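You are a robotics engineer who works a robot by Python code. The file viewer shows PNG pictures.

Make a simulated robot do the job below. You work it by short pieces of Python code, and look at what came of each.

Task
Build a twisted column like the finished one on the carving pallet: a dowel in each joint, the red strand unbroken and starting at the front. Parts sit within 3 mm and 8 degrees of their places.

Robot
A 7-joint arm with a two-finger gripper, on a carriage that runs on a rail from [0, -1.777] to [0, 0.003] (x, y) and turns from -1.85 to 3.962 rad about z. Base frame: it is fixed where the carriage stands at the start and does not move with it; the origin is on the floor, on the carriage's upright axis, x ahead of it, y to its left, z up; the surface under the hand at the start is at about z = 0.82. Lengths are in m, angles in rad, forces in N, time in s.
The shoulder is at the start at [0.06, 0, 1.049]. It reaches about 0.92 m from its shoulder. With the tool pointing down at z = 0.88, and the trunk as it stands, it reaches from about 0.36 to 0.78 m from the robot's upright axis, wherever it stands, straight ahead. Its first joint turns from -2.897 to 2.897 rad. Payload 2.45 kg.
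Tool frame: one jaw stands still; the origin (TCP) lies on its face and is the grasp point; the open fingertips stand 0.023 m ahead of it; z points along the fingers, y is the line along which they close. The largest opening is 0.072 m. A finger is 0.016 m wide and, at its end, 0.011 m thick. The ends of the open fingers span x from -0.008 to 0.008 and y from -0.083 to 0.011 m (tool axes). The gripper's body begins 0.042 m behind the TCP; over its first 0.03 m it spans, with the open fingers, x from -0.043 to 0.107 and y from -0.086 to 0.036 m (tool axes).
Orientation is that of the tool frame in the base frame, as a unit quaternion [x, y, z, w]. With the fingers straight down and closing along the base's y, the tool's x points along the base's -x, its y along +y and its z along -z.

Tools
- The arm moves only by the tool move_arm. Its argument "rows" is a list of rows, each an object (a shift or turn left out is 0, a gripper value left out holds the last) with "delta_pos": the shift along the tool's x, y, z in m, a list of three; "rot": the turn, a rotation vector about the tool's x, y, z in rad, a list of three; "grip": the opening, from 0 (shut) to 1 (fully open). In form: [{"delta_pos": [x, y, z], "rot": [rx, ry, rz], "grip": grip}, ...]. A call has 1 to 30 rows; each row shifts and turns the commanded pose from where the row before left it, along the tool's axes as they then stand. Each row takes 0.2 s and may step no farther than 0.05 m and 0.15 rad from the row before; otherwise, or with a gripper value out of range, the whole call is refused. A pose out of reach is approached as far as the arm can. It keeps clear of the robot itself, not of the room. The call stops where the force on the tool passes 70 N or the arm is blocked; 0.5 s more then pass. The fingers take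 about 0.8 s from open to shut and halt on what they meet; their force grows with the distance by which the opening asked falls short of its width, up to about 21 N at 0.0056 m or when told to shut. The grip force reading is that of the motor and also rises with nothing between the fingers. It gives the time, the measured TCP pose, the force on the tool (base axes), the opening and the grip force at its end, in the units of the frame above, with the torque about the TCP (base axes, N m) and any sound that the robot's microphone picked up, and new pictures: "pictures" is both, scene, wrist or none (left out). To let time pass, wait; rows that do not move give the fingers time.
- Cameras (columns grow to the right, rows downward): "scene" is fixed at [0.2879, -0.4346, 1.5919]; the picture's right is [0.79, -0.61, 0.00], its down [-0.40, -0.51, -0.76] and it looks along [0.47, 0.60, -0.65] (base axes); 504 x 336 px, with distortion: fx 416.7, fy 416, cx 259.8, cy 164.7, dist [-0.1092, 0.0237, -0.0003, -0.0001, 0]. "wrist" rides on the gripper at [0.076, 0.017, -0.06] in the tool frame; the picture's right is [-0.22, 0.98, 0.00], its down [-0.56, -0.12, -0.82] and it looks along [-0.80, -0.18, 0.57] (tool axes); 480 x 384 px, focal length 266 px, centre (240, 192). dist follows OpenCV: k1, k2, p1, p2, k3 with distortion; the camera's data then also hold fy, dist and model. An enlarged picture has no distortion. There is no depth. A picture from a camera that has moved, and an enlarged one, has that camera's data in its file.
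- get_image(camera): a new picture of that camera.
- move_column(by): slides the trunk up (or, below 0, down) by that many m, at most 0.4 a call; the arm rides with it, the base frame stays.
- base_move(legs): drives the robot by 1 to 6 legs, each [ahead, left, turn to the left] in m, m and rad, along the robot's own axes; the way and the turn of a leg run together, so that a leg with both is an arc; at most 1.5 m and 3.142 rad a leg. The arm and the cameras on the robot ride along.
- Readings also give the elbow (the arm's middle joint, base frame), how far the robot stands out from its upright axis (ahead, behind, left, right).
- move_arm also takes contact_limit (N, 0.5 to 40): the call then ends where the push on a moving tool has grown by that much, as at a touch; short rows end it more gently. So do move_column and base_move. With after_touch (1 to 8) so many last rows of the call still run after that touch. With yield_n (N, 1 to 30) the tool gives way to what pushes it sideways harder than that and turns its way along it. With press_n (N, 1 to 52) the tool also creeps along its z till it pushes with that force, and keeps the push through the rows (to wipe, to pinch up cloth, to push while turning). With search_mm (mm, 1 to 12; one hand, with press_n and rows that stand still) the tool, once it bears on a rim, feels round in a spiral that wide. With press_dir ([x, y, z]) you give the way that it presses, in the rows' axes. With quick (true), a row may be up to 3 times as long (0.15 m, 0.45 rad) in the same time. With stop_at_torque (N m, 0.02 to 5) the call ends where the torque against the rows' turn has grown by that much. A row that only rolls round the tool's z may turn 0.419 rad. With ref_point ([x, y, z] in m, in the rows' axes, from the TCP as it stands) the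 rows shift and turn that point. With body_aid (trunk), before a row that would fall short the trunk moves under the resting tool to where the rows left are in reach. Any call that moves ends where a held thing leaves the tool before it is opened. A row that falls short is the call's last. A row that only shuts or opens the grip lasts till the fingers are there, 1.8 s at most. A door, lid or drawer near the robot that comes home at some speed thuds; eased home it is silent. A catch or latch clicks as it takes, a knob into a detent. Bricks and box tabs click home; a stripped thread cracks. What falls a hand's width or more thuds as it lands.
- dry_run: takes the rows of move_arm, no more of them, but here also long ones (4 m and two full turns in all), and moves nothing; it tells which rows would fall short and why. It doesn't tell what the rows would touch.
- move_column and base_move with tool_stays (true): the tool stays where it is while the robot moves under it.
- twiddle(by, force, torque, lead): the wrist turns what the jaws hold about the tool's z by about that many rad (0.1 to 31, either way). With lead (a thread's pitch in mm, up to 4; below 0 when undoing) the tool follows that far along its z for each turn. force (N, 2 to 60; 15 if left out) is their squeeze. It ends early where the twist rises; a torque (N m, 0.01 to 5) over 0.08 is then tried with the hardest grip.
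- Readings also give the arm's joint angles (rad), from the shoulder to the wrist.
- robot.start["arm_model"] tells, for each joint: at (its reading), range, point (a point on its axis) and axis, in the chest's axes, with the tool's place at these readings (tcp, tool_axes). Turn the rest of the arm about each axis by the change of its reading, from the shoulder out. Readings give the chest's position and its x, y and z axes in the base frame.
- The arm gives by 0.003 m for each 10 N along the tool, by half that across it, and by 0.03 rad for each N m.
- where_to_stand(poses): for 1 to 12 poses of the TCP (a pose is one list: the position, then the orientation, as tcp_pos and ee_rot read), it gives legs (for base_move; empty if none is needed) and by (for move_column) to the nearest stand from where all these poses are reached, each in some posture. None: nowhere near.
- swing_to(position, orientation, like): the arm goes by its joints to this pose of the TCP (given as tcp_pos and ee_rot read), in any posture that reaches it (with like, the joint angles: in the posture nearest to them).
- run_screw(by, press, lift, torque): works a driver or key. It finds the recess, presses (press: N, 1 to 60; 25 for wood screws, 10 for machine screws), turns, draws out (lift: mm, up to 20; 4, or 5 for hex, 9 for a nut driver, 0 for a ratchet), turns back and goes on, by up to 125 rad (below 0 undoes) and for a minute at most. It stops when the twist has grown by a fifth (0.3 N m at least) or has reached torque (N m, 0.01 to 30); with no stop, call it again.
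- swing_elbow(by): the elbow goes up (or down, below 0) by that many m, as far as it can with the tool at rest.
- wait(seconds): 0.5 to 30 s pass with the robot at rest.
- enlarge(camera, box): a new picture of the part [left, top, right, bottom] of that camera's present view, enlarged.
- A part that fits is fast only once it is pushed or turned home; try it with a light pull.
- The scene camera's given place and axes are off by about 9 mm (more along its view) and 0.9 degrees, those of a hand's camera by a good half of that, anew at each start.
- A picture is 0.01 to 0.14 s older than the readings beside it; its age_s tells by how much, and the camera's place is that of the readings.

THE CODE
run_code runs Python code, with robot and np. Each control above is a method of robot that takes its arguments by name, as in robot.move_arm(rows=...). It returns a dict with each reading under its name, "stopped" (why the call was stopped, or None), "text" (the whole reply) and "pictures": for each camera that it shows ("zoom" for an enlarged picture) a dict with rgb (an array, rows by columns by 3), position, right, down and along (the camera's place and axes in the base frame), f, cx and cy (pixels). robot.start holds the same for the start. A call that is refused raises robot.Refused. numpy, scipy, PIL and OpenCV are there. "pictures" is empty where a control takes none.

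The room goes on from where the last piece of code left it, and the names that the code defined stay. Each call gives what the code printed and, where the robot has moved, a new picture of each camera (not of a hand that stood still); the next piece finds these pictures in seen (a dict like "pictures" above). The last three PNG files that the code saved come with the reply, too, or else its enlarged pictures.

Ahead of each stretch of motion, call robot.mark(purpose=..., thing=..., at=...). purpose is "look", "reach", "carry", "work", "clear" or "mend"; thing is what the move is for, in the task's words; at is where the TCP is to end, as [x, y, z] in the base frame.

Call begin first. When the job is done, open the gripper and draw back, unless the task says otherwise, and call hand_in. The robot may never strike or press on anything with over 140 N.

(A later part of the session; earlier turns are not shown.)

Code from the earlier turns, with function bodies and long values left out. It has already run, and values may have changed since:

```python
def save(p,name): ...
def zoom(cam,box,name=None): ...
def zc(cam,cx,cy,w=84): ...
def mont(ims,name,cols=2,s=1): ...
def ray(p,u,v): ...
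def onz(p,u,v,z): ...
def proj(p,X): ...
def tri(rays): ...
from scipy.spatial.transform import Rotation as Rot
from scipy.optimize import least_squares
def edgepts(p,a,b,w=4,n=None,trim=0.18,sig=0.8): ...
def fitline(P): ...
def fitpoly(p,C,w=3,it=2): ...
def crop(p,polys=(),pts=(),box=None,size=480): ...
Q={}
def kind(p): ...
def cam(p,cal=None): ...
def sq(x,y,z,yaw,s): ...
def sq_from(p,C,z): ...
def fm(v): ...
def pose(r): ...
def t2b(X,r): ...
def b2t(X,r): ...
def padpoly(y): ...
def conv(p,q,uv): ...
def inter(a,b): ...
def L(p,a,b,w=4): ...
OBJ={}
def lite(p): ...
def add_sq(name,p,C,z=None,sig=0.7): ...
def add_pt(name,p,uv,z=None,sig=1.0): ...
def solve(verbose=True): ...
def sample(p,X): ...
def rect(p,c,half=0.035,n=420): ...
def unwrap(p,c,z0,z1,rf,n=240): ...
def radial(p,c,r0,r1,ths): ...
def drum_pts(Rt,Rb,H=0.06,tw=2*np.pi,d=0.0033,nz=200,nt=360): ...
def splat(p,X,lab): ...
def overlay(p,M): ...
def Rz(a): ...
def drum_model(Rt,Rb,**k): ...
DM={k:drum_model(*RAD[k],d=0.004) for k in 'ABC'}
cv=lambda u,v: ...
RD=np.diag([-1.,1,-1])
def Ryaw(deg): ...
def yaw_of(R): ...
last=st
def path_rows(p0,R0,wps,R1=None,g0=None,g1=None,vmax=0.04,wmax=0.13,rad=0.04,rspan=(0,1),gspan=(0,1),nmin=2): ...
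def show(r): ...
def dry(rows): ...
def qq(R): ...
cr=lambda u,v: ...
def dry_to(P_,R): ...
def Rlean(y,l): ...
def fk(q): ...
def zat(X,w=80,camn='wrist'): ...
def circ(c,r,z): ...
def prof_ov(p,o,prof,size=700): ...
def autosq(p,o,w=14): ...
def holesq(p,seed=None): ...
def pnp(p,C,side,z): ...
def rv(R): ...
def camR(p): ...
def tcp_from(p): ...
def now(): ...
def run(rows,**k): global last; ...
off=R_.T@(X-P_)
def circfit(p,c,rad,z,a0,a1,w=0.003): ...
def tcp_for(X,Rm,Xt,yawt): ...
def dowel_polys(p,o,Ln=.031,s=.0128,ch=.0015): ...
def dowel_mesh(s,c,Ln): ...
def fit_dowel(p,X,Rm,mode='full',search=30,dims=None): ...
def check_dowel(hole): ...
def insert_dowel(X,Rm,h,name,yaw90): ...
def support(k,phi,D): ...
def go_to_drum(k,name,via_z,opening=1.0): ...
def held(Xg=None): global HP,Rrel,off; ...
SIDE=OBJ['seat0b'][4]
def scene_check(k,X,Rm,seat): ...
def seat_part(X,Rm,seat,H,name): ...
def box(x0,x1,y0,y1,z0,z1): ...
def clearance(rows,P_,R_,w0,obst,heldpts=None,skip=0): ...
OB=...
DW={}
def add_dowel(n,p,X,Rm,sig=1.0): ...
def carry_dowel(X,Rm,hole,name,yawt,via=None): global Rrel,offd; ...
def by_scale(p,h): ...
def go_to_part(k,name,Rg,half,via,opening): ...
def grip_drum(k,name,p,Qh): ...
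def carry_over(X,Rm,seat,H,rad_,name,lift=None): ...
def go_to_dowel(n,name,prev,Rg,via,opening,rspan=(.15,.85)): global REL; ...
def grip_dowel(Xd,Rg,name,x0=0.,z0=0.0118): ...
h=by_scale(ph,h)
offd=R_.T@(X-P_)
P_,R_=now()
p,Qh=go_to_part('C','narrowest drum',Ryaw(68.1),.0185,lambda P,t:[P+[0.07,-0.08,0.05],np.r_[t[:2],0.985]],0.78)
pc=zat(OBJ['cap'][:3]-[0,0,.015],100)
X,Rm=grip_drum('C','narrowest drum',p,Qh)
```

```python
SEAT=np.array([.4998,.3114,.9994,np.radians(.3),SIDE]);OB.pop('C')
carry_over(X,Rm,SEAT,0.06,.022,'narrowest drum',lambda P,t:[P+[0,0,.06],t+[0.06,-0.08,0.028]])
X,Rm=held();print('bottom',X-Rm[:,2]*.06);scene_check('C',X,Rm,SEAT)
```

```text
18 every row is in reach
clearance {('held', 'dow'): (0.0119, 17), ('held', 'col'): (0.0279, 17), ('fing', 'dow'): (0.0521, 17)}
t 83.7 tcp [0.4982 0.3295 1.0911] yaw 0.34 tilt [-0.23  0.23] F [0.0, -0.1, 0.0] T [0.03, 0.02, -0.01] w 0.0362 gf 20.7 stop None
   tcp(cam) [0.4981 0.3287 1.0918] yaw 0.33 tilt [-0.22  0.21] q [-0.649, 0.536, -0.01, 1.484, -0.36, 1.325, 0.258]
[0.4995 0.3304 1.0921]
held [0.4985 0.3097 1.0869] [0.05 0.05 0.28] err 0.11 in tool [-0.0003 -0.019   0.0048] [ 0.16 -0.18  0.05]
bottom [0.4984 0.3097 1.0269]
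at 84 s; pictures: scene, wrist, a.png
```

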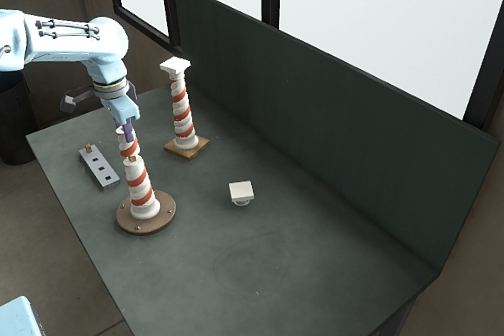

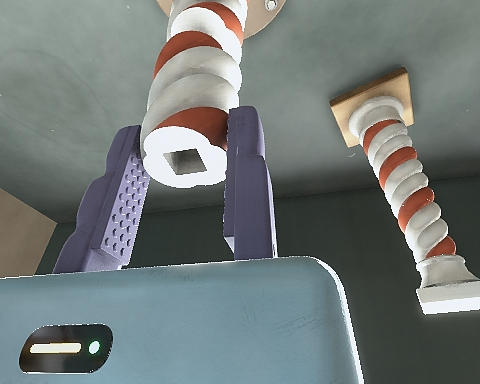

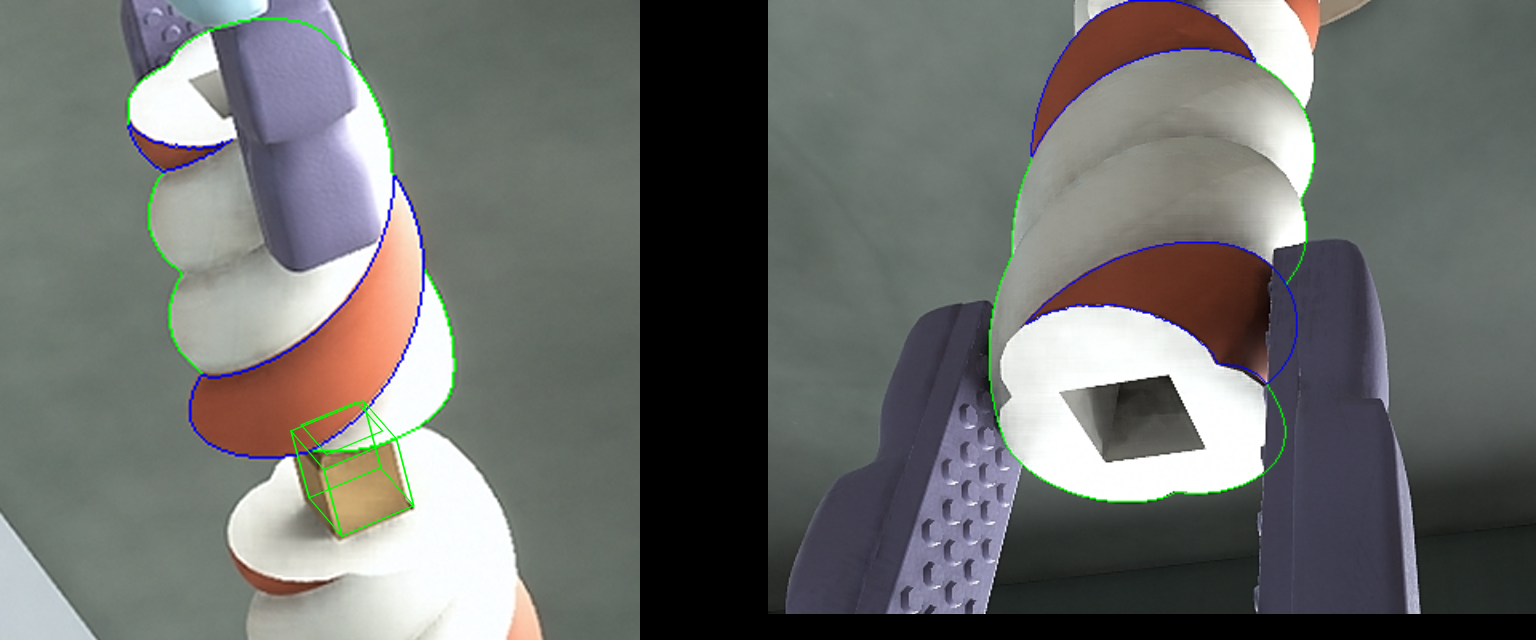

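```python
SEAT[:2]=[.4996,.3111]
X,Rm=seat_part(X,Rm,SEAT,0.06,'narrowest drum')
OB['col']=(.4997,.3112,.0185,1.0595);OB.pop('dow');OB['col1']=(.4997,.3112,.0255,1.0)
for y,l in((90,20),(90,15),(0,28)):
    Rg=Rlean(y,l);t=DW['d3']-Rg@np.array([0,-0.011,0.012]);print(y,l,np.linalg.norm(t-Rg[:,2]*.1816-[.06,0,1.049]).round(3),dry_to(t,Rg))
```

```text
t 86.0 tcp [0.4997 0.331  1.0649] yaw 0.34 tilt [0. 0.] F [-0.1, -0.6, 3.5] T [-0.1, 0.1, -0.02] w 0.0362 gf 20.9 stop None
   tcp(cam) [0.4993 0.3322 1.0645] yaw 0.29 tilt [-0.06  0.01] q [-0.651, 0.565, -0.01, 1.518, -0.337, 1.244, 0.29]
[0.4992 0.3301 1.0617]
held [0.4997 0.3132 1.0598] [-0.18 -0.18  0.23] err 0.03 in tool [-0.0003 -0.0189  0.0047] [ 0.2  -0.24  0.07]
height over seat 0.06042136147091448
90 20 0.696 every row is in reach
90 15 0.709 every row is in reach
0 28 0.722 every row is in reach
at 86 s; pictures: scene, wrist, a.png
```

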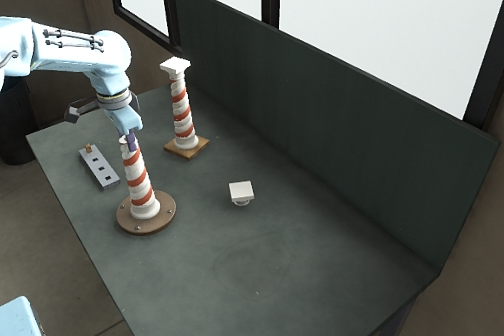

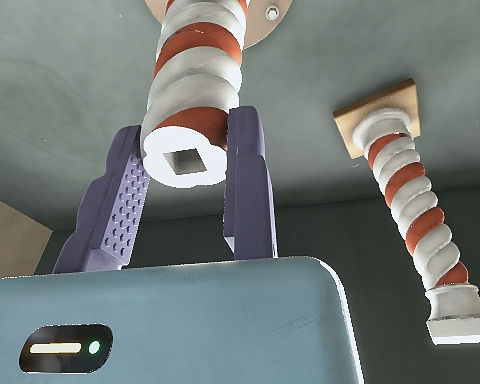

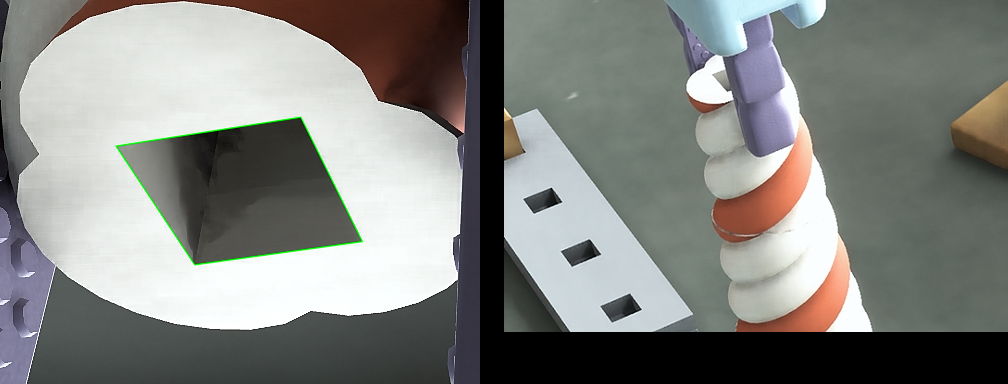

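```python
res=go_to_dowel('d3','fourth dowel','narrowest drum',Rlean(90,18),lambda P,t:[P+[-.025,.16,.055],np.r_[t[:2],0.99]],0.72,rspan=(.13,.9))
```

```text
20 every row is in reach
clearance {('fing', 'col'): (0.0048, 1), ('fing', 'col1'): (0.0475, 1), ('body', 'col'): (0.055, 1)}
clearance {('fing', 'col'): (0.022, 3)}
t 87.0 tcp [0.4996 0.331  1.0649] yaw 0.34 tilt [-0.    0.11] F [0.3, 0.4, 0.1] T [0.01, -0.03, 0.01] w 0.0515 gf 0.0 stop None
   tcp(cam) [0.4993 0.3322 1.0645] yaw 0.29 tilt [-0.09  0.05] q [-0.651, 0.564, -0.01, 1.52, -0.337, 1.244, 0.29]
held [0.4996 0.3127 1.0598] [-0.17 -0.09  0.21] err 0.17 in tool [-0.0002 -0.0194  0.0047] [ 0.22 -0.18  0.08]
t 91.4 tcp [0.4594 0.6317 0.8957] yaw 90.06 tilt [-0.17 17.46] F [-0.3, 0.7, 0.2] T [0.0, 0.02, 0.01] w 0.0284 gf 0.0 stop None
   tcp(cam) [0.4605 0.6307 0.8959] yaw 89.96 tilt [-0.02 17.52] q [-0.827, 1.206, 0.398, 0.817, -0.518, 1.054, -0.803]
[0.4584 0.6333 0.8986]
dowel [0.4719 0.6358 0.8592] [ 0.   0.  -0.2] [13.1  1.5 32.1] res 0.28 125
dowel [0.4721 0.6365 0.8587] [ 0.    0.   -0.28] [13.1  1.5 32.1] res 0.11 126
at 91 s; pictures: scene, wrist, a.png
```

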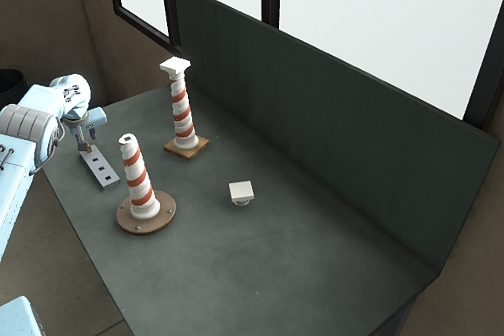

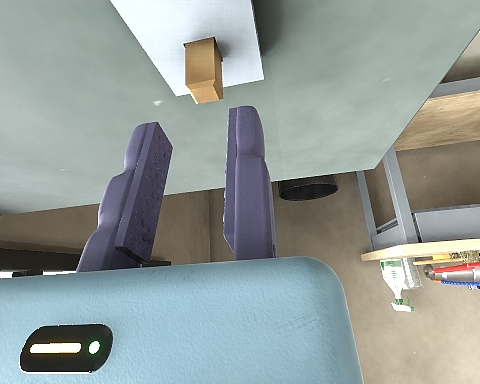

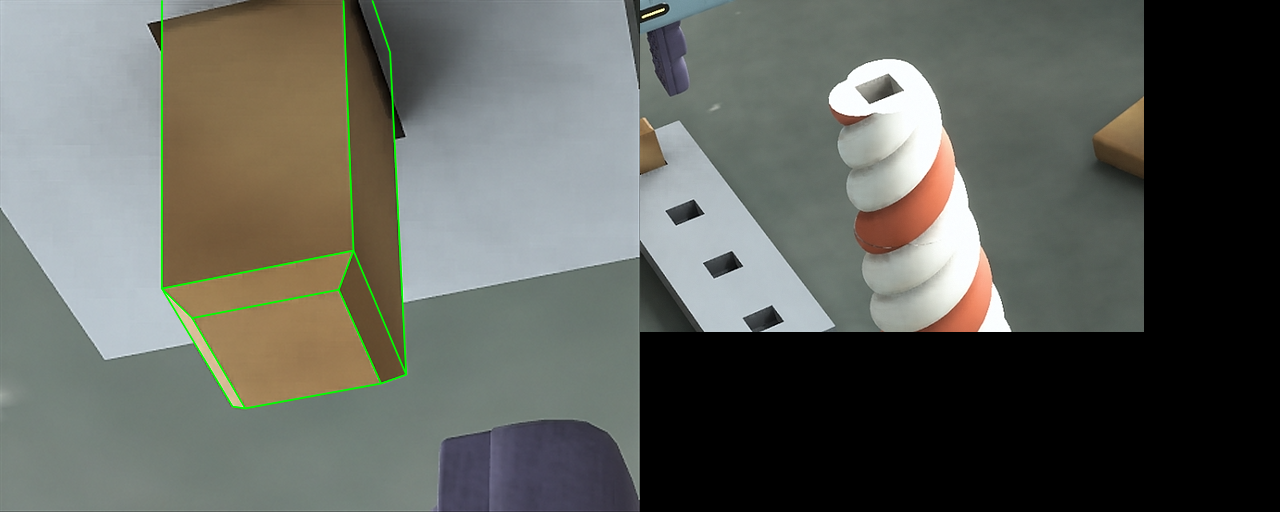

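```python
X,Rm,pd=res;print(last['elbow'])
ps=zat([.4997,.312,1.0598],84,'scene');Qs=autosq(ps,np.array([.4997,.312,1.0598,0,SIDE]),7);S3=sq_from(ps,Qs,1.0597);print('scene',fm(S3))
X,Rm,im=fit_dowel(zat(X-[0,0,.008],100),X,Rm,'up',9)
X,Rm=grip_dowel(X,Rlean(89.8,18),'fourth dowel',-0.0015,0.0130)
```

```text
[0.3135, 0.297, 1.1622]
scene x 0.5000 y 0.3114 z 1.0597 yaw 0.3 side 13.62
dowel [0.4721 0.6365 0.8587] [ 0.    0.   -0.26] [13.1  1.5 32.1] res 0.11 125
t 93.5 tcp [0.4642 0.6315 0.87  ] yaw 90.10 tilt [ 0.07 17.84] F [-0.3, 0.4, -0.1] T [0.04, 0.0, -0.02] w 0.0118 gf 20.9 stop None
   tcp(cam) [0.4643 0.6339 0.8701] yaw 90.04 tilt [ 0.28 17.89] q [-0.826, 1.251, 0.398, 0.799, -0.515, 1.014, -0.801]
[0.4652 0.6311 0.8706]
dowel [0.4713 0.639  0.8585] [ 0.    0.   -0.32] [13.1  1.5 32.1] res 0.11 62
[-0.0012 -0.007   0.0127]
at 94 s; pictures: scene, wrist, a.png
```

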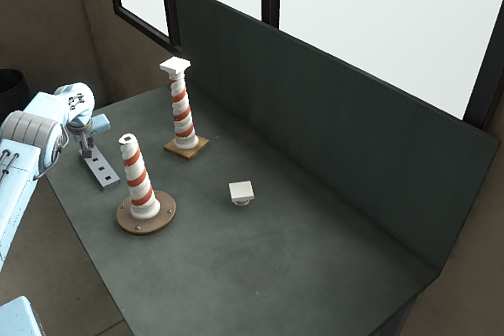

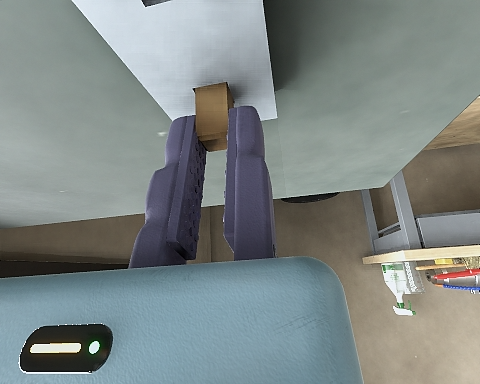

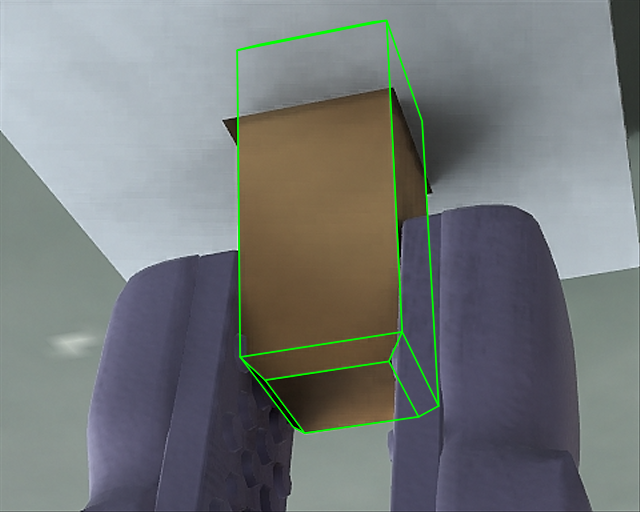

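```python
SEAT=np.array([.4998,.3116,1.0597,np.radians(.3),SIDE])
X,Rm,h,ph,Qh=carry_dowel(X,Rm,SEAT,'fourth dowel',-90,lambda P,t:[P+[0,0,0.06],t+[-0.01,0.10,0.025]])
h=by_scale(ph,h)
```

```text
[-0.0012 -0.007   0.0127]
23 every row is in reach
clearance {('body', 'col'): (0.0484, 12), ('held', 'col'): (0.0231, 22), ('fing', 'col'): (0.0406, 22)}
t 98.5 tcp [0.4933 0.3164 1.1271] yaw 0.58 tilt [17.65  0.2 ] F [0.3, -0.1, 0.7] T [0.0, 0.0, 0.02] w 0.0118 gf 21.3 stop None
   tcp(cam) [0.4938 0.3168 1.1265] yaw 0.57 tilt [17.71  0.19] q [-0.812, 0.384, -0.155, 1.66, -0.445, 1.007, 0.494]
[0.4946 0.3186 1.1264]
dowel [0.4985 0.31   1.115 ] [  0.01   0.2  -89.53] [13.1  1.5 32.1] res 0.08 106
in tool [-0.0008 -0.0068  0.0124] bottom [0.4984 0.3101 1.0829]
hole x 0.4986 y 0.3125 z 1.0597 yaw 0.3 side 13.61
by scale x 0.4993 y 0.3123 z 1.0589 yaw 0.3 side 13.71
at 99 s; pictures: scene, wrist, a.png
```

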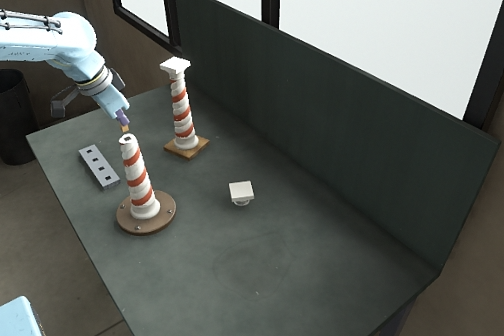

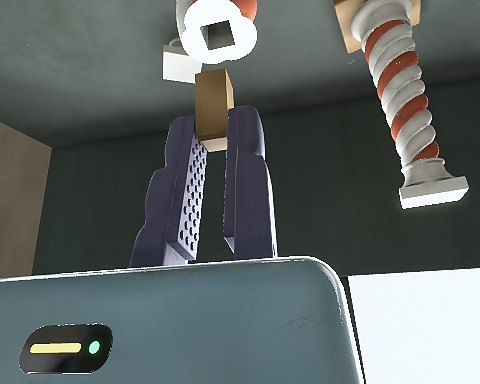

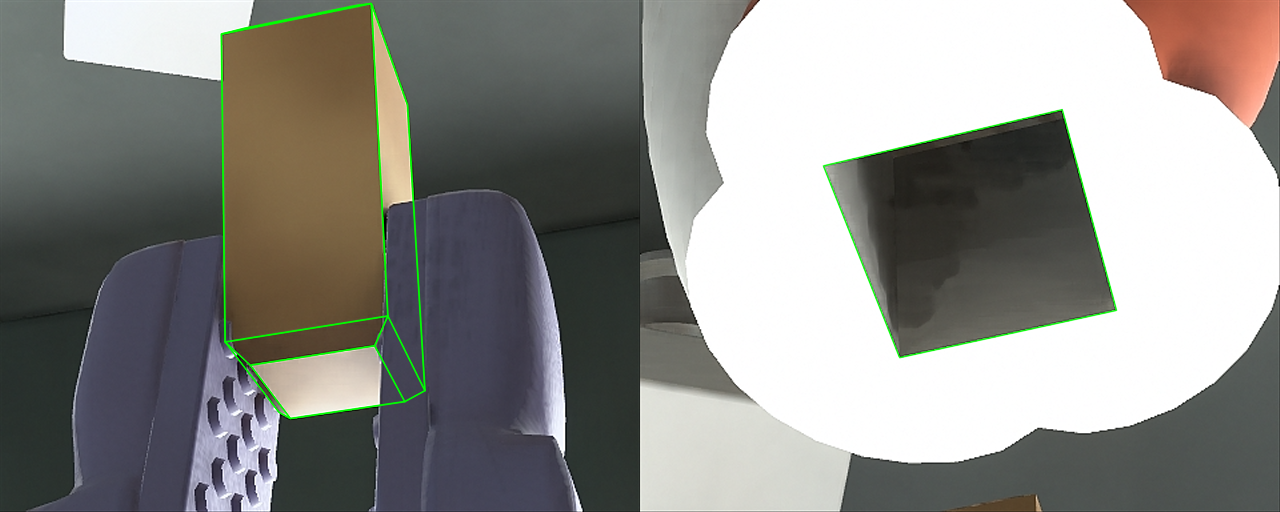

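```python
P_,R_=now();offd=R_.T@(X-P_);Rrel=R_.T@Rm;print(P_,offd)
ps=zat(X-[0,0,.035],84,'scene');Xs,Rs,im=fit_dowel(ps,X,Rm,'flat',5);print('scene: hole - dowel',S3[:2]-Xs[:2],'wrist',h[:2]-X[:2])
mont([im],'b.png',1)
assert np.linalg.norm((S3[:2]-Xs[:2])-(h[:2]-X[:2]))<0.002
X,Rm=insert_dowel(X,Rm,h,'fourth dowel',-90)
P_,R_=now();print(P_+R_@offd)
```

```text
[0.4938 0.3168 1.1265] [-0.0008 -0.0068  0.0124]
dowel [0.4991 0.3108 1.115 ] [  0.01   0.2  -89.42] [13.1  1.5 32.1] res 0.11 39
scene: hole - dowel [0.0009 0.0006] wrist [0.0008 0.0023]
t 101.1 tcp [0.4943 0.319  1.0854] yaw 0.40 tilt [18.1  -0.17] F [-0.4, 0.3, 4.7] T [-0.05, -0.01, -0.01] w 0.0118 gf 20.6 stop None
   tcp(cam) [0.495  0.3191 1.0854] yaw 0.22 tilt [18.05 -0.22] q [-0.82, 0.431, -0.161, 1.719, -0.428, 0.883, 0.572]
[0.4946 0.3191 1.0844]
dowel [0.4997 0.3122 1.074 ] [  0.1   -0.35 -90.1 ] [13.1  1.5 32.1] res 0.04 110
in tool [-0.0009 -0.0068  0.0124] stands out 0.015059024113616815
[0.4997 0.3122 1.074 ]
at 101 s; pictures: scene, wrist, b.png, a.png
```

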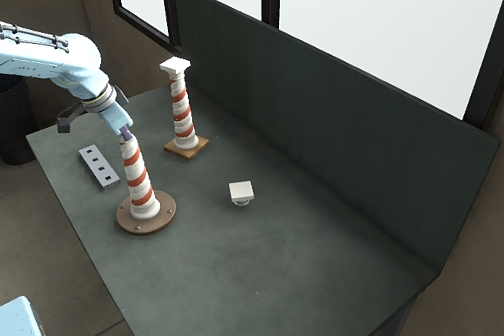

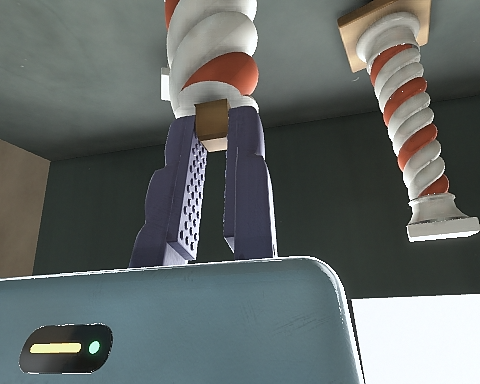

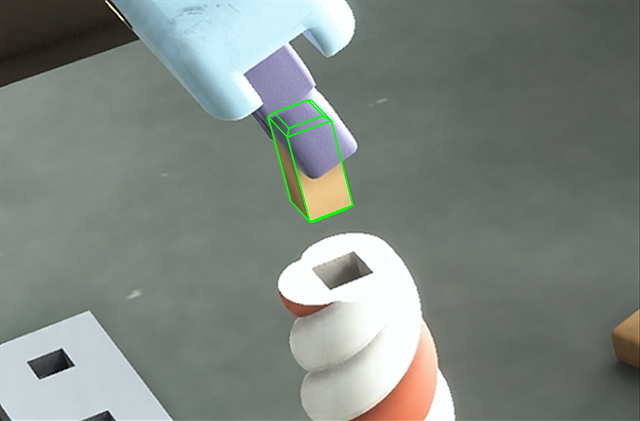

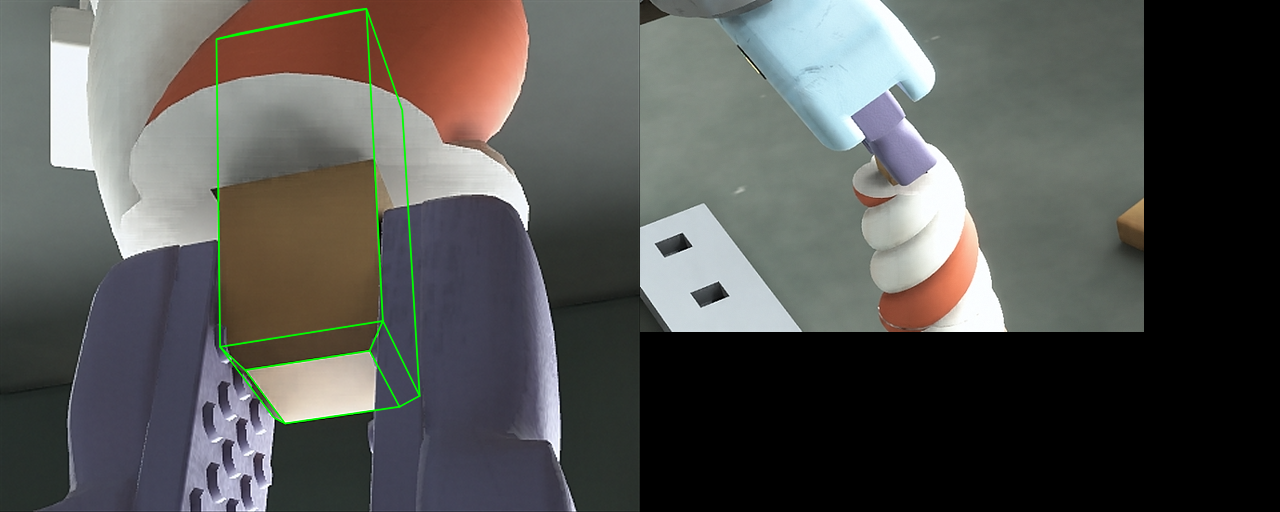

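```python
OB['dow']=(.4998,.3118,.01,1.076)
p,Qh=go_to_part('cap','capital',Ryaw(-27.3),.028,lambda P,t:[np.r_[P[:2]+(t[:2]-P[:2])*0.8,P[2]+0.04],np.r_[t[:2],0.99]],1.0)
print(last['elbow'])
```

```text
16 every row is in reach
clearance {('fing', 'col'): (0.0447, 3), ('fing', 'dow'): (0.0301, 3), ('fing', 'cap'): (0.0159, 15)}
t 102.1 tcp [0.4942 0.319  1.0853] yaw 0.38 tilt [17.89 -0.06] F [-0.1, -0.9, -0.6] T [0.03, -0.03, 0.01] w 0.022 gf 0.0 stop None
   tcp(cam) [0.4951 0.3192 1.086 ] yaw 0.27 tilt [17.82 -0.14] q [-0.819, 0.429, -0.161, 1.719, -0.428, 0.885, 0.571]
t 105.8 tcp [0.7334 0.2343 0.9007] yaw -27.29 tilt [-0.11  0.03] F [0.2, 0.3, 0.7] T [0.0, -0.02, -0.03] w 0.0715 gf 0.0 stop None
   tcp(cam) [0.7324 0.2335 0.8999] yaw -27.37 tilt [-0.31  0.16] q [-0.377, 1.227, -0.147, 0.677, -0.279, 1.482, 0.328]
[0.7339 0.2331 0.9029]
x 0.7161 y 0.2033 z 0.8624 yaw -27.2 side 56.63 was x 0.7179 y 0.2020 z 0.8624 yaw -27.2 side 55.65
[0.4278, 0.1397, 1.1514]
at 106 s; pictures: scene, wrist, a.png
```

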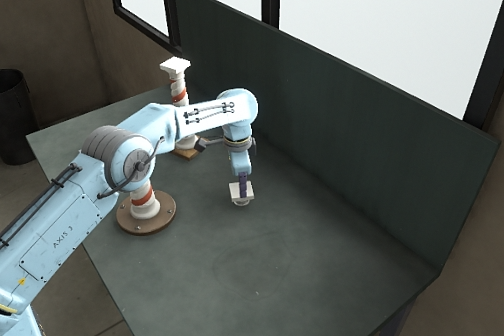

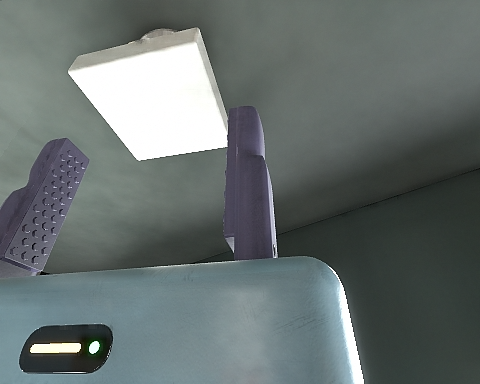

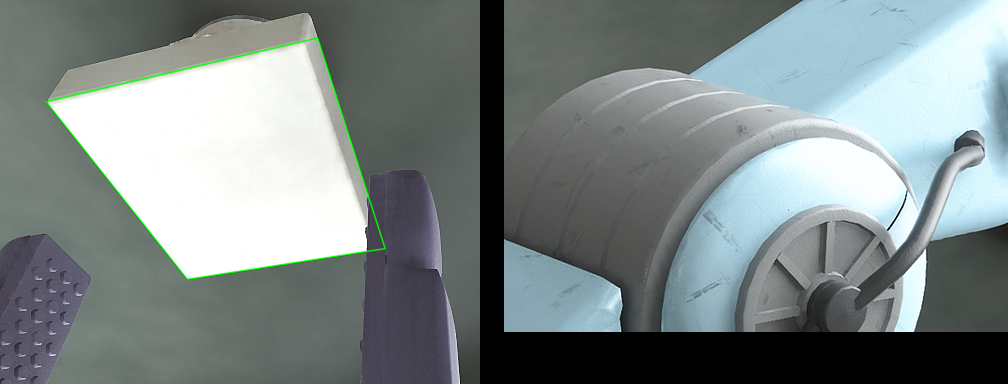

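```python
p=zat(OBJ['cap'][:3],240)
Qh=fitpoly(p,[(48,102),(309,41),(372,250),(188,279)],w=4);CS=0.0557
X,Rm,e=pnp(p,Qh,CS,.862);print(X,rv(Rm),e,fm(sq_from(p,Qh,.8615)));im0=crop(p,[Qh],box=[0,0,480,384],size=640)
assert e<1.0 and np.linalg.norm(X-OBJ['cap'][:3])<0.005
P_,R_=now();Rg=Ryaw(rv(Rm)[2]);tgt=X+[0,0,0.0075]+Rg[:,1]*0.0287
robot.mark(purpose='reach',thing='capital',at=tgt.tolist())
run(path_rows(P_,R_,[tgt+Rg[:,1]*0.002+[0,0,.006],tgt],Rg,vmax=0.01,rad=.005)+[{'grip':0.0}]);print(tgt)
p=zat(X,240);pr_=proj(cam(p),sq(*X,np.radians(rv(Rm)[2]),CS));print(pr_)
mont([im0,crop(p,pts=[pr_],box=[0,0,480,384],size=720)],'a.png')
```

```text
[0.7159 0.2013 0.8614] [ -0.41   0.16 -27.38] 0.283240525684505 x 0.7158 y 0.2014 z 0.8615 yaw -27.2 side 55.74
t 108.0 tcp [0.731  0.226  0.8692] yaw -27.43 tilt [ 0.33 -0.08] F [-0.4, -1.1, -0.1] T [0.0, 0.04, -0.01] w 0.0551 gf 20.9 stop None
   tcp(cam) [0.7312 0.2279 0.8707] yaw -27.32 tilt [ 0.15 -0.07] q [-0.372, 1.236, -0.138, 0.752, -0.248, 1.368, 0.361]
[0.7291 0.2268 0.8689]
[[404.4013 254.7819]
 [326.1538  43.3953]
 [ 12.8533 106.219 ]
 [189.633  281.2004]]
at 108 s; pictures: scene, wrist, a.png
```

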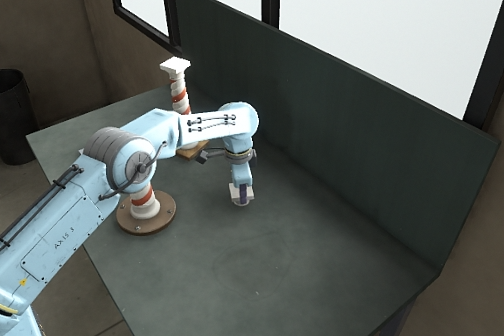

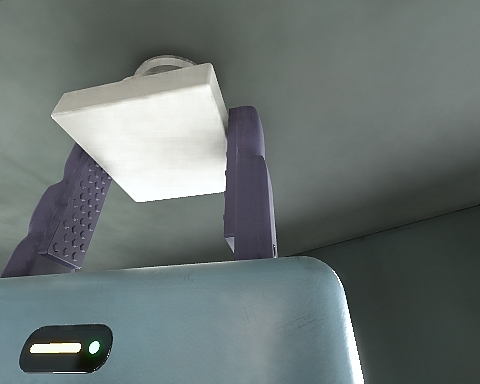

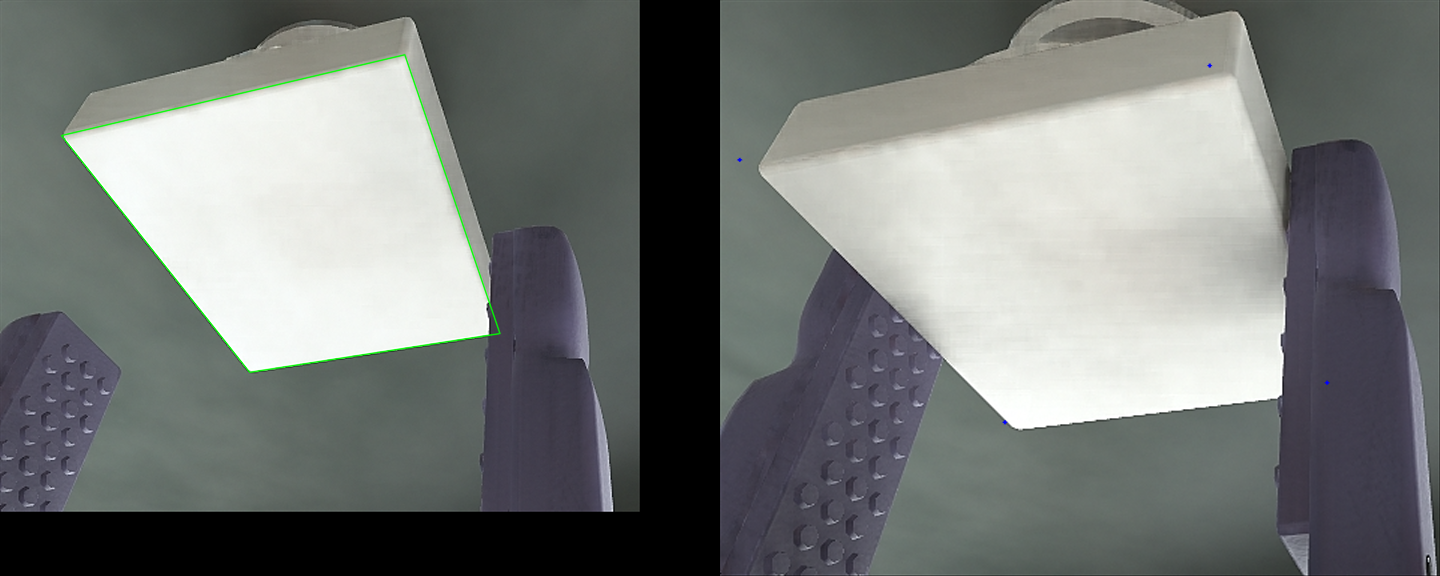

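```python
cu=240-(p['cx']-240)/2,192-(p['cy']-192)/2
def held_cap():
    global off,Rrel
    p=zc('wrist',*cu,240);P_,R_=now()
    ln=L(p,(26,114),(340,49),5);ll=L(p,(26,114),(196,288),5);lf=L(p,(196,288),(385,264),5);lr=L(p,(336,40),(372,135),5)
    Qh=np.array([inter(ln,ll),inter(ll,lf),inter(lf,lr),inter(lr,ln)])
    X,Rm,e=pnp(p,Qh,CS,P_[2]-.008);c=cam(p)
    n=round((yaw_of(R_)-rv(Rm)[2])/90);Rm=Rm@Rz(n*np.pi/2)
    def f(x):
        uv=proj(c,sq(0,0,0,0,CS)@(Rot.from_rotvec(x[3:]).as_matrix()@Rm).T+X+x[:3]);uv=uv[[np.argmin(np.linalg.norm(uv-q,axis=1)) for q in Qh]]
        return np.r_[(uv-Qh)[[0,1,3]].ravel(),lf@np.r_[uv[2],1]]
    so=least_squares(f,np.zeros(6),x_scale=[1e-3]*3+[.03]*3);X=X+so.x[:3];Rm=Rot.from_rotvec(so.x[3:]).as_matrix()@Rm
    off=R_.T@(X-P_);Rrel=R_.T@Rm;print('held',X,rv(Rm),'err %.2f'%np.abs(so.fun).max(),'in tool',off,rv(Rrel@RD))
    return X,Rm,crop(p,[Qh,proj(c,circ([0,0],.0205,-.04)@Rm.T+X)],box=[0,0,480,384],size=640)
X,Rm,im=held_cap();mont([im],'a.png',1)
assert np.abs(rv(Rrel@RD)).max()<1.5
SEAT=np.array([.4998,.3118,1.0595,np.radians(.3),SIDE]);OB.pop('cap')
carry_over(X,Rm,SEAT,0.042,.028,'capital',lambda P,t:[P+[0,0,.05],np.r_[P[:2]+(t[:2]-P[:2])*0.25,t[2]+0.02]])
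X,Rm,im=held_cap();print('bottom',X-Rm[:,2]*.042)
ps=zat(SEAT[:3]+[0,0,.035],84,'scene');c=cam(ps)
mont([im,crop(ps,dowel_polys(ps,SEAT+[0,0,.016,0,0],.0175,.013)+[proj(c,sq(0,0,z,0,.056)@Rm.T+X) for z in(0,-.012)]+[proj(c,circ([0,0],.0205,-.042)@Rm.T+X)],box=[110,20,400,310],size=760)],'a.png')
```

```text
held [0.7174 0.2032 0.863 ] [ -0.14   0.15 -27.67] err 0.14 in tool [ 0.0009 -0.0283  0.0077] [0.18 0.28 0.34]
17 every row is in reach
clearance {('held', 'dow'): (0.0115, 16), ('held', 'col'): (0.028, 16), ('fing', 'dow'): (0.0398, 16), ('fing', 'col'): (0.0532, 16)}
t 111.8 tcp [0.4995 0.3395 1.1369] yaw 0.80 tilt [0.23 0.  ] F [-0.3, -0.8, -0.3] T [0.04, 0.01, -0.03] w 0.0551 gf 20.6 stop None
   tcp(cam) [0.5001 0.3396 1.1358] yaw 0.80 tilt [ 0.27 -0.09] q [-0.709, 0.522, -0.079, 1.363, -0.393, 1.491, 0.182]
[0.5004 0.3401 1.1373]
held [0.5005 0.3109 1.1275] [-0.74  0.08  0.24] err 0.38 in tool [ 0.     -0.0287  0.0083] [0.64 0.36 0.55]
bottom [0.5004 0.3104 1.0855]
at 112 s; pictures: scene, wrist, a.png
```

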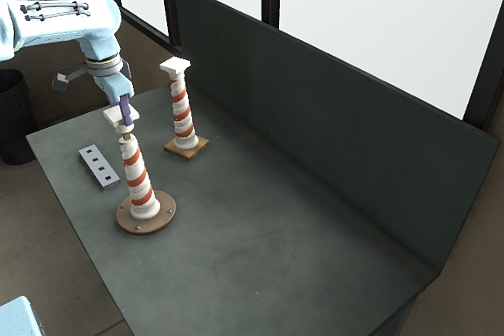

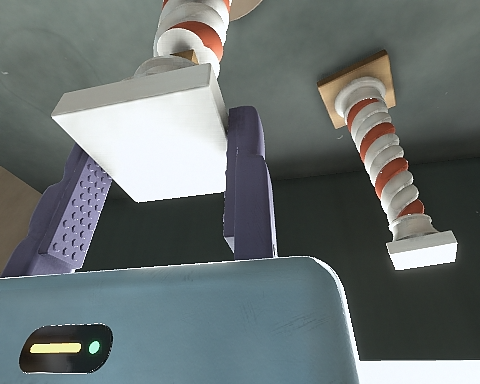

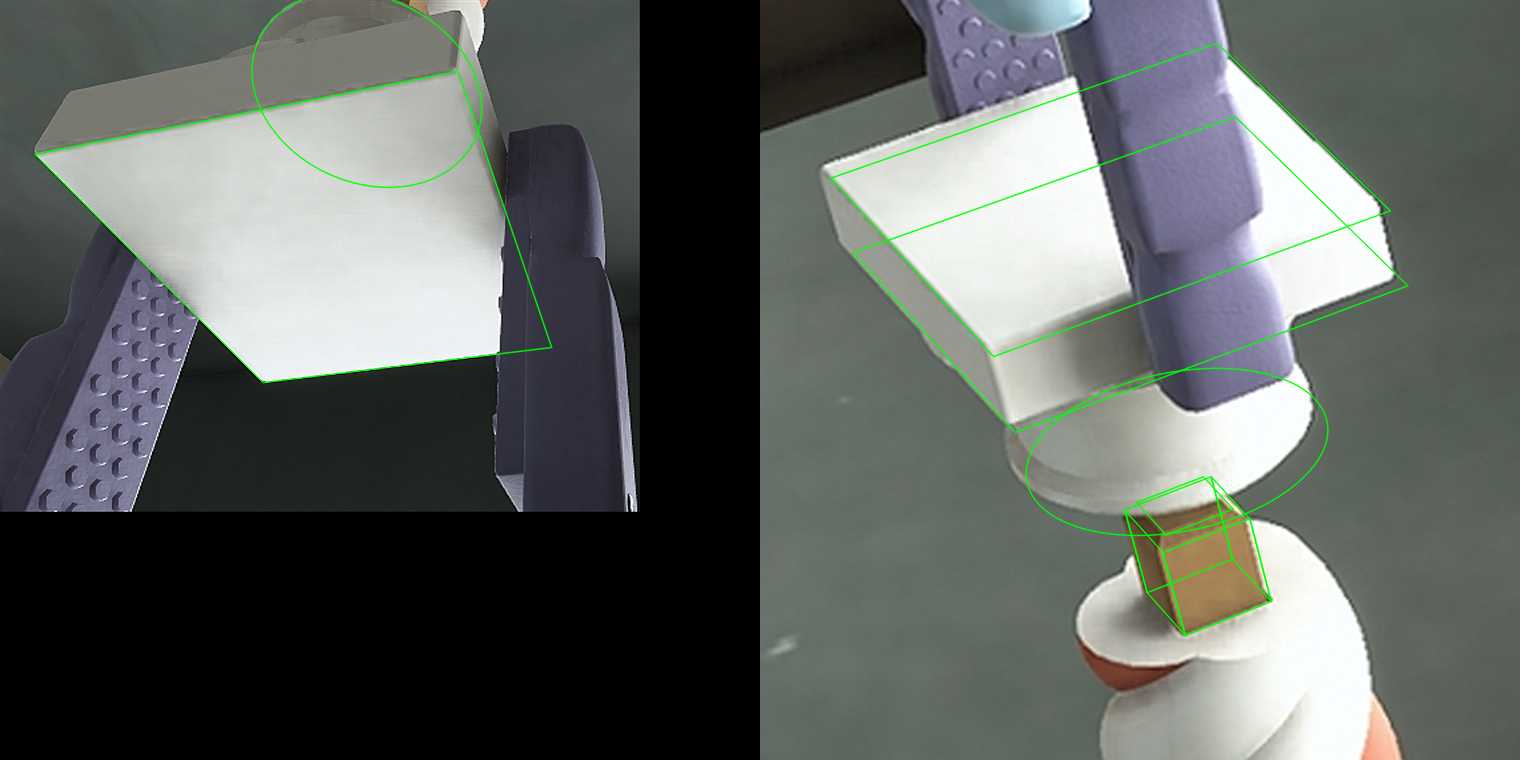

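```python
P_,R_=now();off=np.array([.0009,-.0283,.0077]);Rrel=Rot.from_rotvec(np.radians([.18,.28,.34])).as_matrix()@RD
X=P_+R_@off;Rm=R_@Rrel;dl=np.array(last['tcp_pos'])-P_;Xt=X+dl;print(X,Xt,rv(Rm))
c=cam(ps);pw=zc('wrist',185,55,110);cw=cam(pw)
mont([crop(ps,dowel_polys(ps,SEAT+[0,0,.016,0,0],.0175,.013)+[proj(c,sq(0,0,z,0,.056)@Rm.T+Xt) for z in(0,-.012)]+[proj(c,circ([0,0],.021,-.040)@Rm.T+Xt)],box=[110,20,400,310],size=760),
      crop(pw,dowel_polys(pw,SEAT+[0,0,.016,0,0]-np.r_[dl,0,0],.0175,.013)+[proj(cw,circ([0,0],.021,-.040)@Rm.T+X)],box=[0,0,480,384],size=760)],'a.png')
```

```text
[0.4996 0.3113 1.1281] [0.499  0.3112 1.1292] [-0.27  0.01  0.46]
at 112 s; pictures: a.png
```

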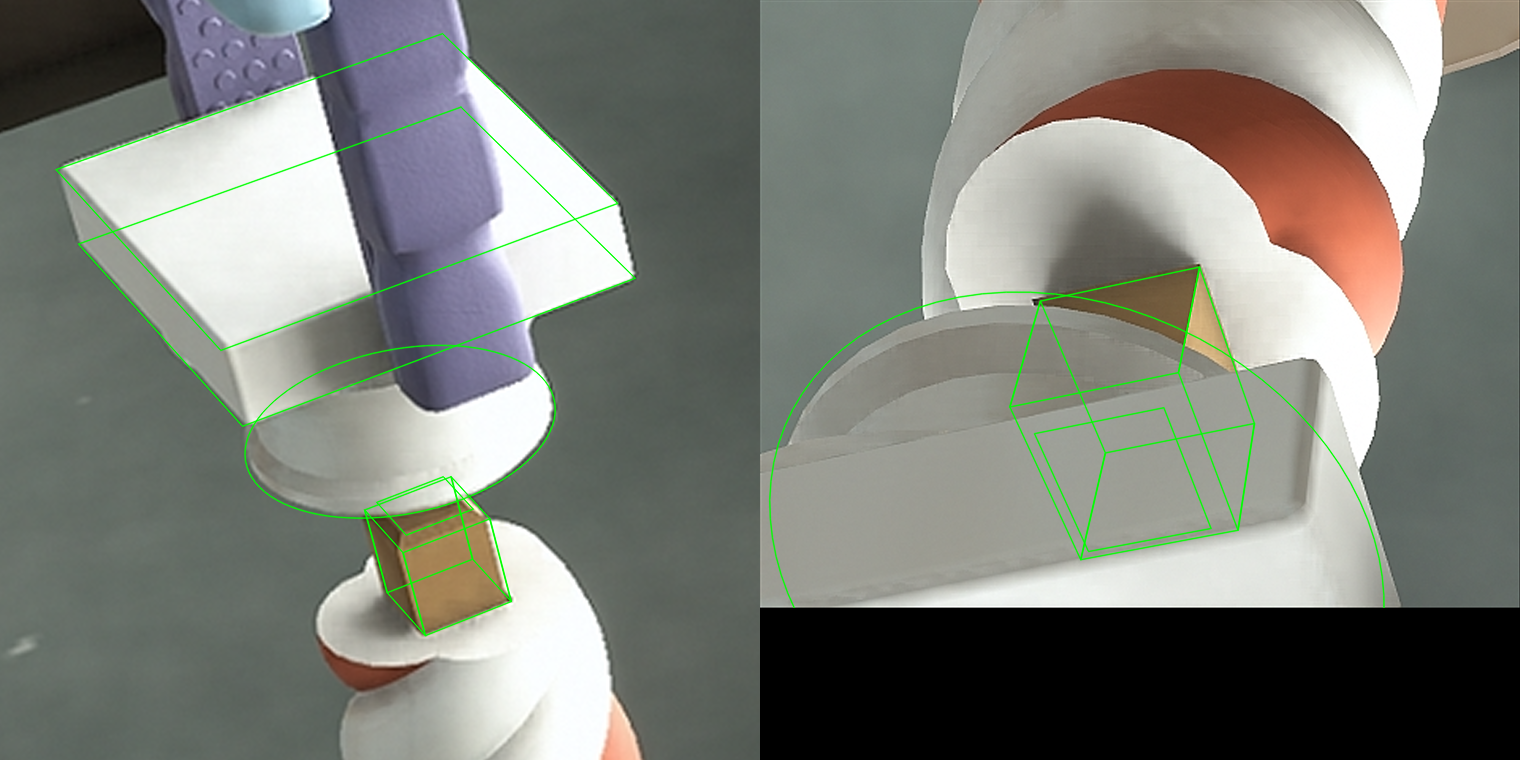

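```python
seat=SEAT-np.r_[dl,0,0];H=0.0395
tg,Rg=tcp_for(X,Rm,seat[:3]+[0,-0.0002,H-0.0025],0.3);P_,R_=now()
robot.mark(purpose='carry',thing='capital',at=(tg+[0,0,0.0025]).tolist())
run(path_rows(P_,R_,[tg+[0,0,0.024],tg],Rg,vmax=0.004,rad=0.002,rspan=(0,.2)),contact_limit=7);print(tg)
P_,R_=now();print('top',P_+R_@off);X,Rm,im=held_cap()
mont([zat(SEAT[:3]+[0,0,.01],84,'scene')['rgb'],zc('wrist',185,55,110)['rgb']],'a.png',2,1.4)
```

```text
t 114.7 tcp [0.5009 0.3403 1.1083] yaw 0.80 tilt [0.23 0.  ] F [0.5, 0.0, -0.7] T [0.04, -0.01, -0.04] w 0.0551 gf 20.7 stop stopped in row 11: the force on the tool changed by as much as was asked; the commanded pose now lies on the row's line, as far along as the tool got
   tcp(cam) [0.5004 0.3417 1.1087] yaw 0.75 tilt [ 0.18 -0.1 ] q [-0.707, 0.541, -0.075, 1.421, -0.358, 1.396, 0.216]
[0.5009 0.34   1.1031]
top [0.4999 0.3134 1.1011]
held [0.5008 0.313  1.1005] [-0.7   0.17  0.21] err 0.30 in tool [ 0.0001 -0.0287  0.0083] [0.59 0.35 0.54]
at 115 s; pictures: scene, wrist, a.png
```

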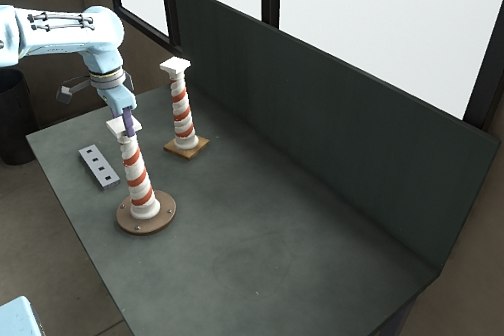

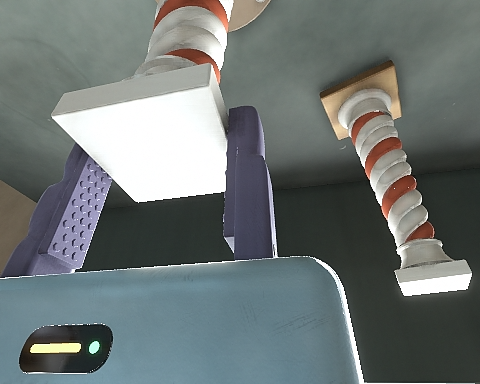

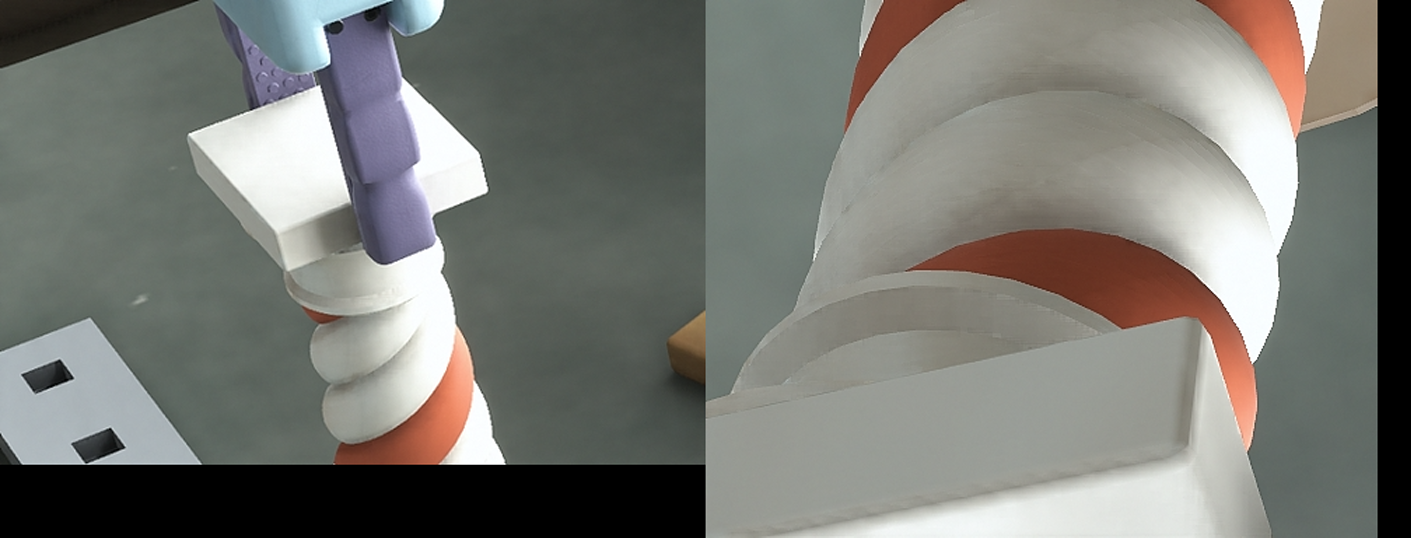

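```python
P_,R_=now();end=np.array([.43,.33,1.20])
robot.mark(purpose='clear',thing='capital',at=end.tolist())
run([{'grip':1.0}])
run(path_rows(P_,R_,[P_+R_[:,1]*0.004+[0,0,0.002],P_+R_[:,1]*0.005+[0,0,.07],end],R_,vmax=0.02,rad=0.035))
ps=zat([.4998,.3118,1.085],84,'scene');Qf=fitpoly(ps,proj(cam(ps),sq(.4998,.3118,1.1012,0.005,CS)),w=4);print('capital',fm(sq_from(ps,Qf,1.1012)))
Xc=np.vstack([DM[k][0]@Rz(np.radians(180.3)).T+[.4996,.3116,0.8793+0.06*(i+1)] for i,k in enumerate('ABC')]);lc=np.concatenate([DM[k][1] for k in 'ABC'])
zs=[zat([.4998,.3118,z],84,'scene') for z in(1.06,.98,.885)]
mont([crop(dict(rgb=overlay(z,splat(z,Xc,lc))),[proj(cam(z),sq(.4996,.3116,1.1012,0.005,.056))],box=[0,0,504,332],size=504) for z in zs]+[z['rgb'] for z in zs],'a.png',3)
mont([zoom('scene',[30,48,315,238])['rgb']],'b.png',1,2)
pt=zc('scene',176,78);print('model column shift px',np.abs(fitpoly(pt,Q['sref'])-Q['sref']).max(1))
```

```text
t 115.2 tcp [0.5009 0.3404 1.1083] yaw 0.80 tilt [0.23 0.  ] F [1.2, -0.2, 0.4] T [-0.03, 0.03, -0.01] w 0.072 gf 0.1 stop None
   tcp(cam) [0.5003 0.3417 1.1087] yaw 0.76 tilt [ 0.18 -0.08] q [-0.707, 0.541, -0.075, 1.421, -0.358, 1.395, 0.216]
t 117.5 tcp [0.4303 0.3282 1.1993] yaw 0.80 tilt [0.23 0.  ] F [-0.1, -0.2, 0.2] T [0.01, 0.01, -0.02] w 0.072 gf 0.2 stop None
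   tcp(cam) [0.4298 0.3268 1.1997] yaw 0.72 tilt [ 0.33 -0.06] q [-0.773, 0.335, -0.066, 1.475, -0.45, 1.588, 0.222]
capital x 0.4996 y 0.3113 z 1.1012 yaw 0.7 side 56.04
model column shift px [0.0058 1.9026 0.7631 0.0131]
at 117 s; pictures: scene, wrist, a.png, b.png
```

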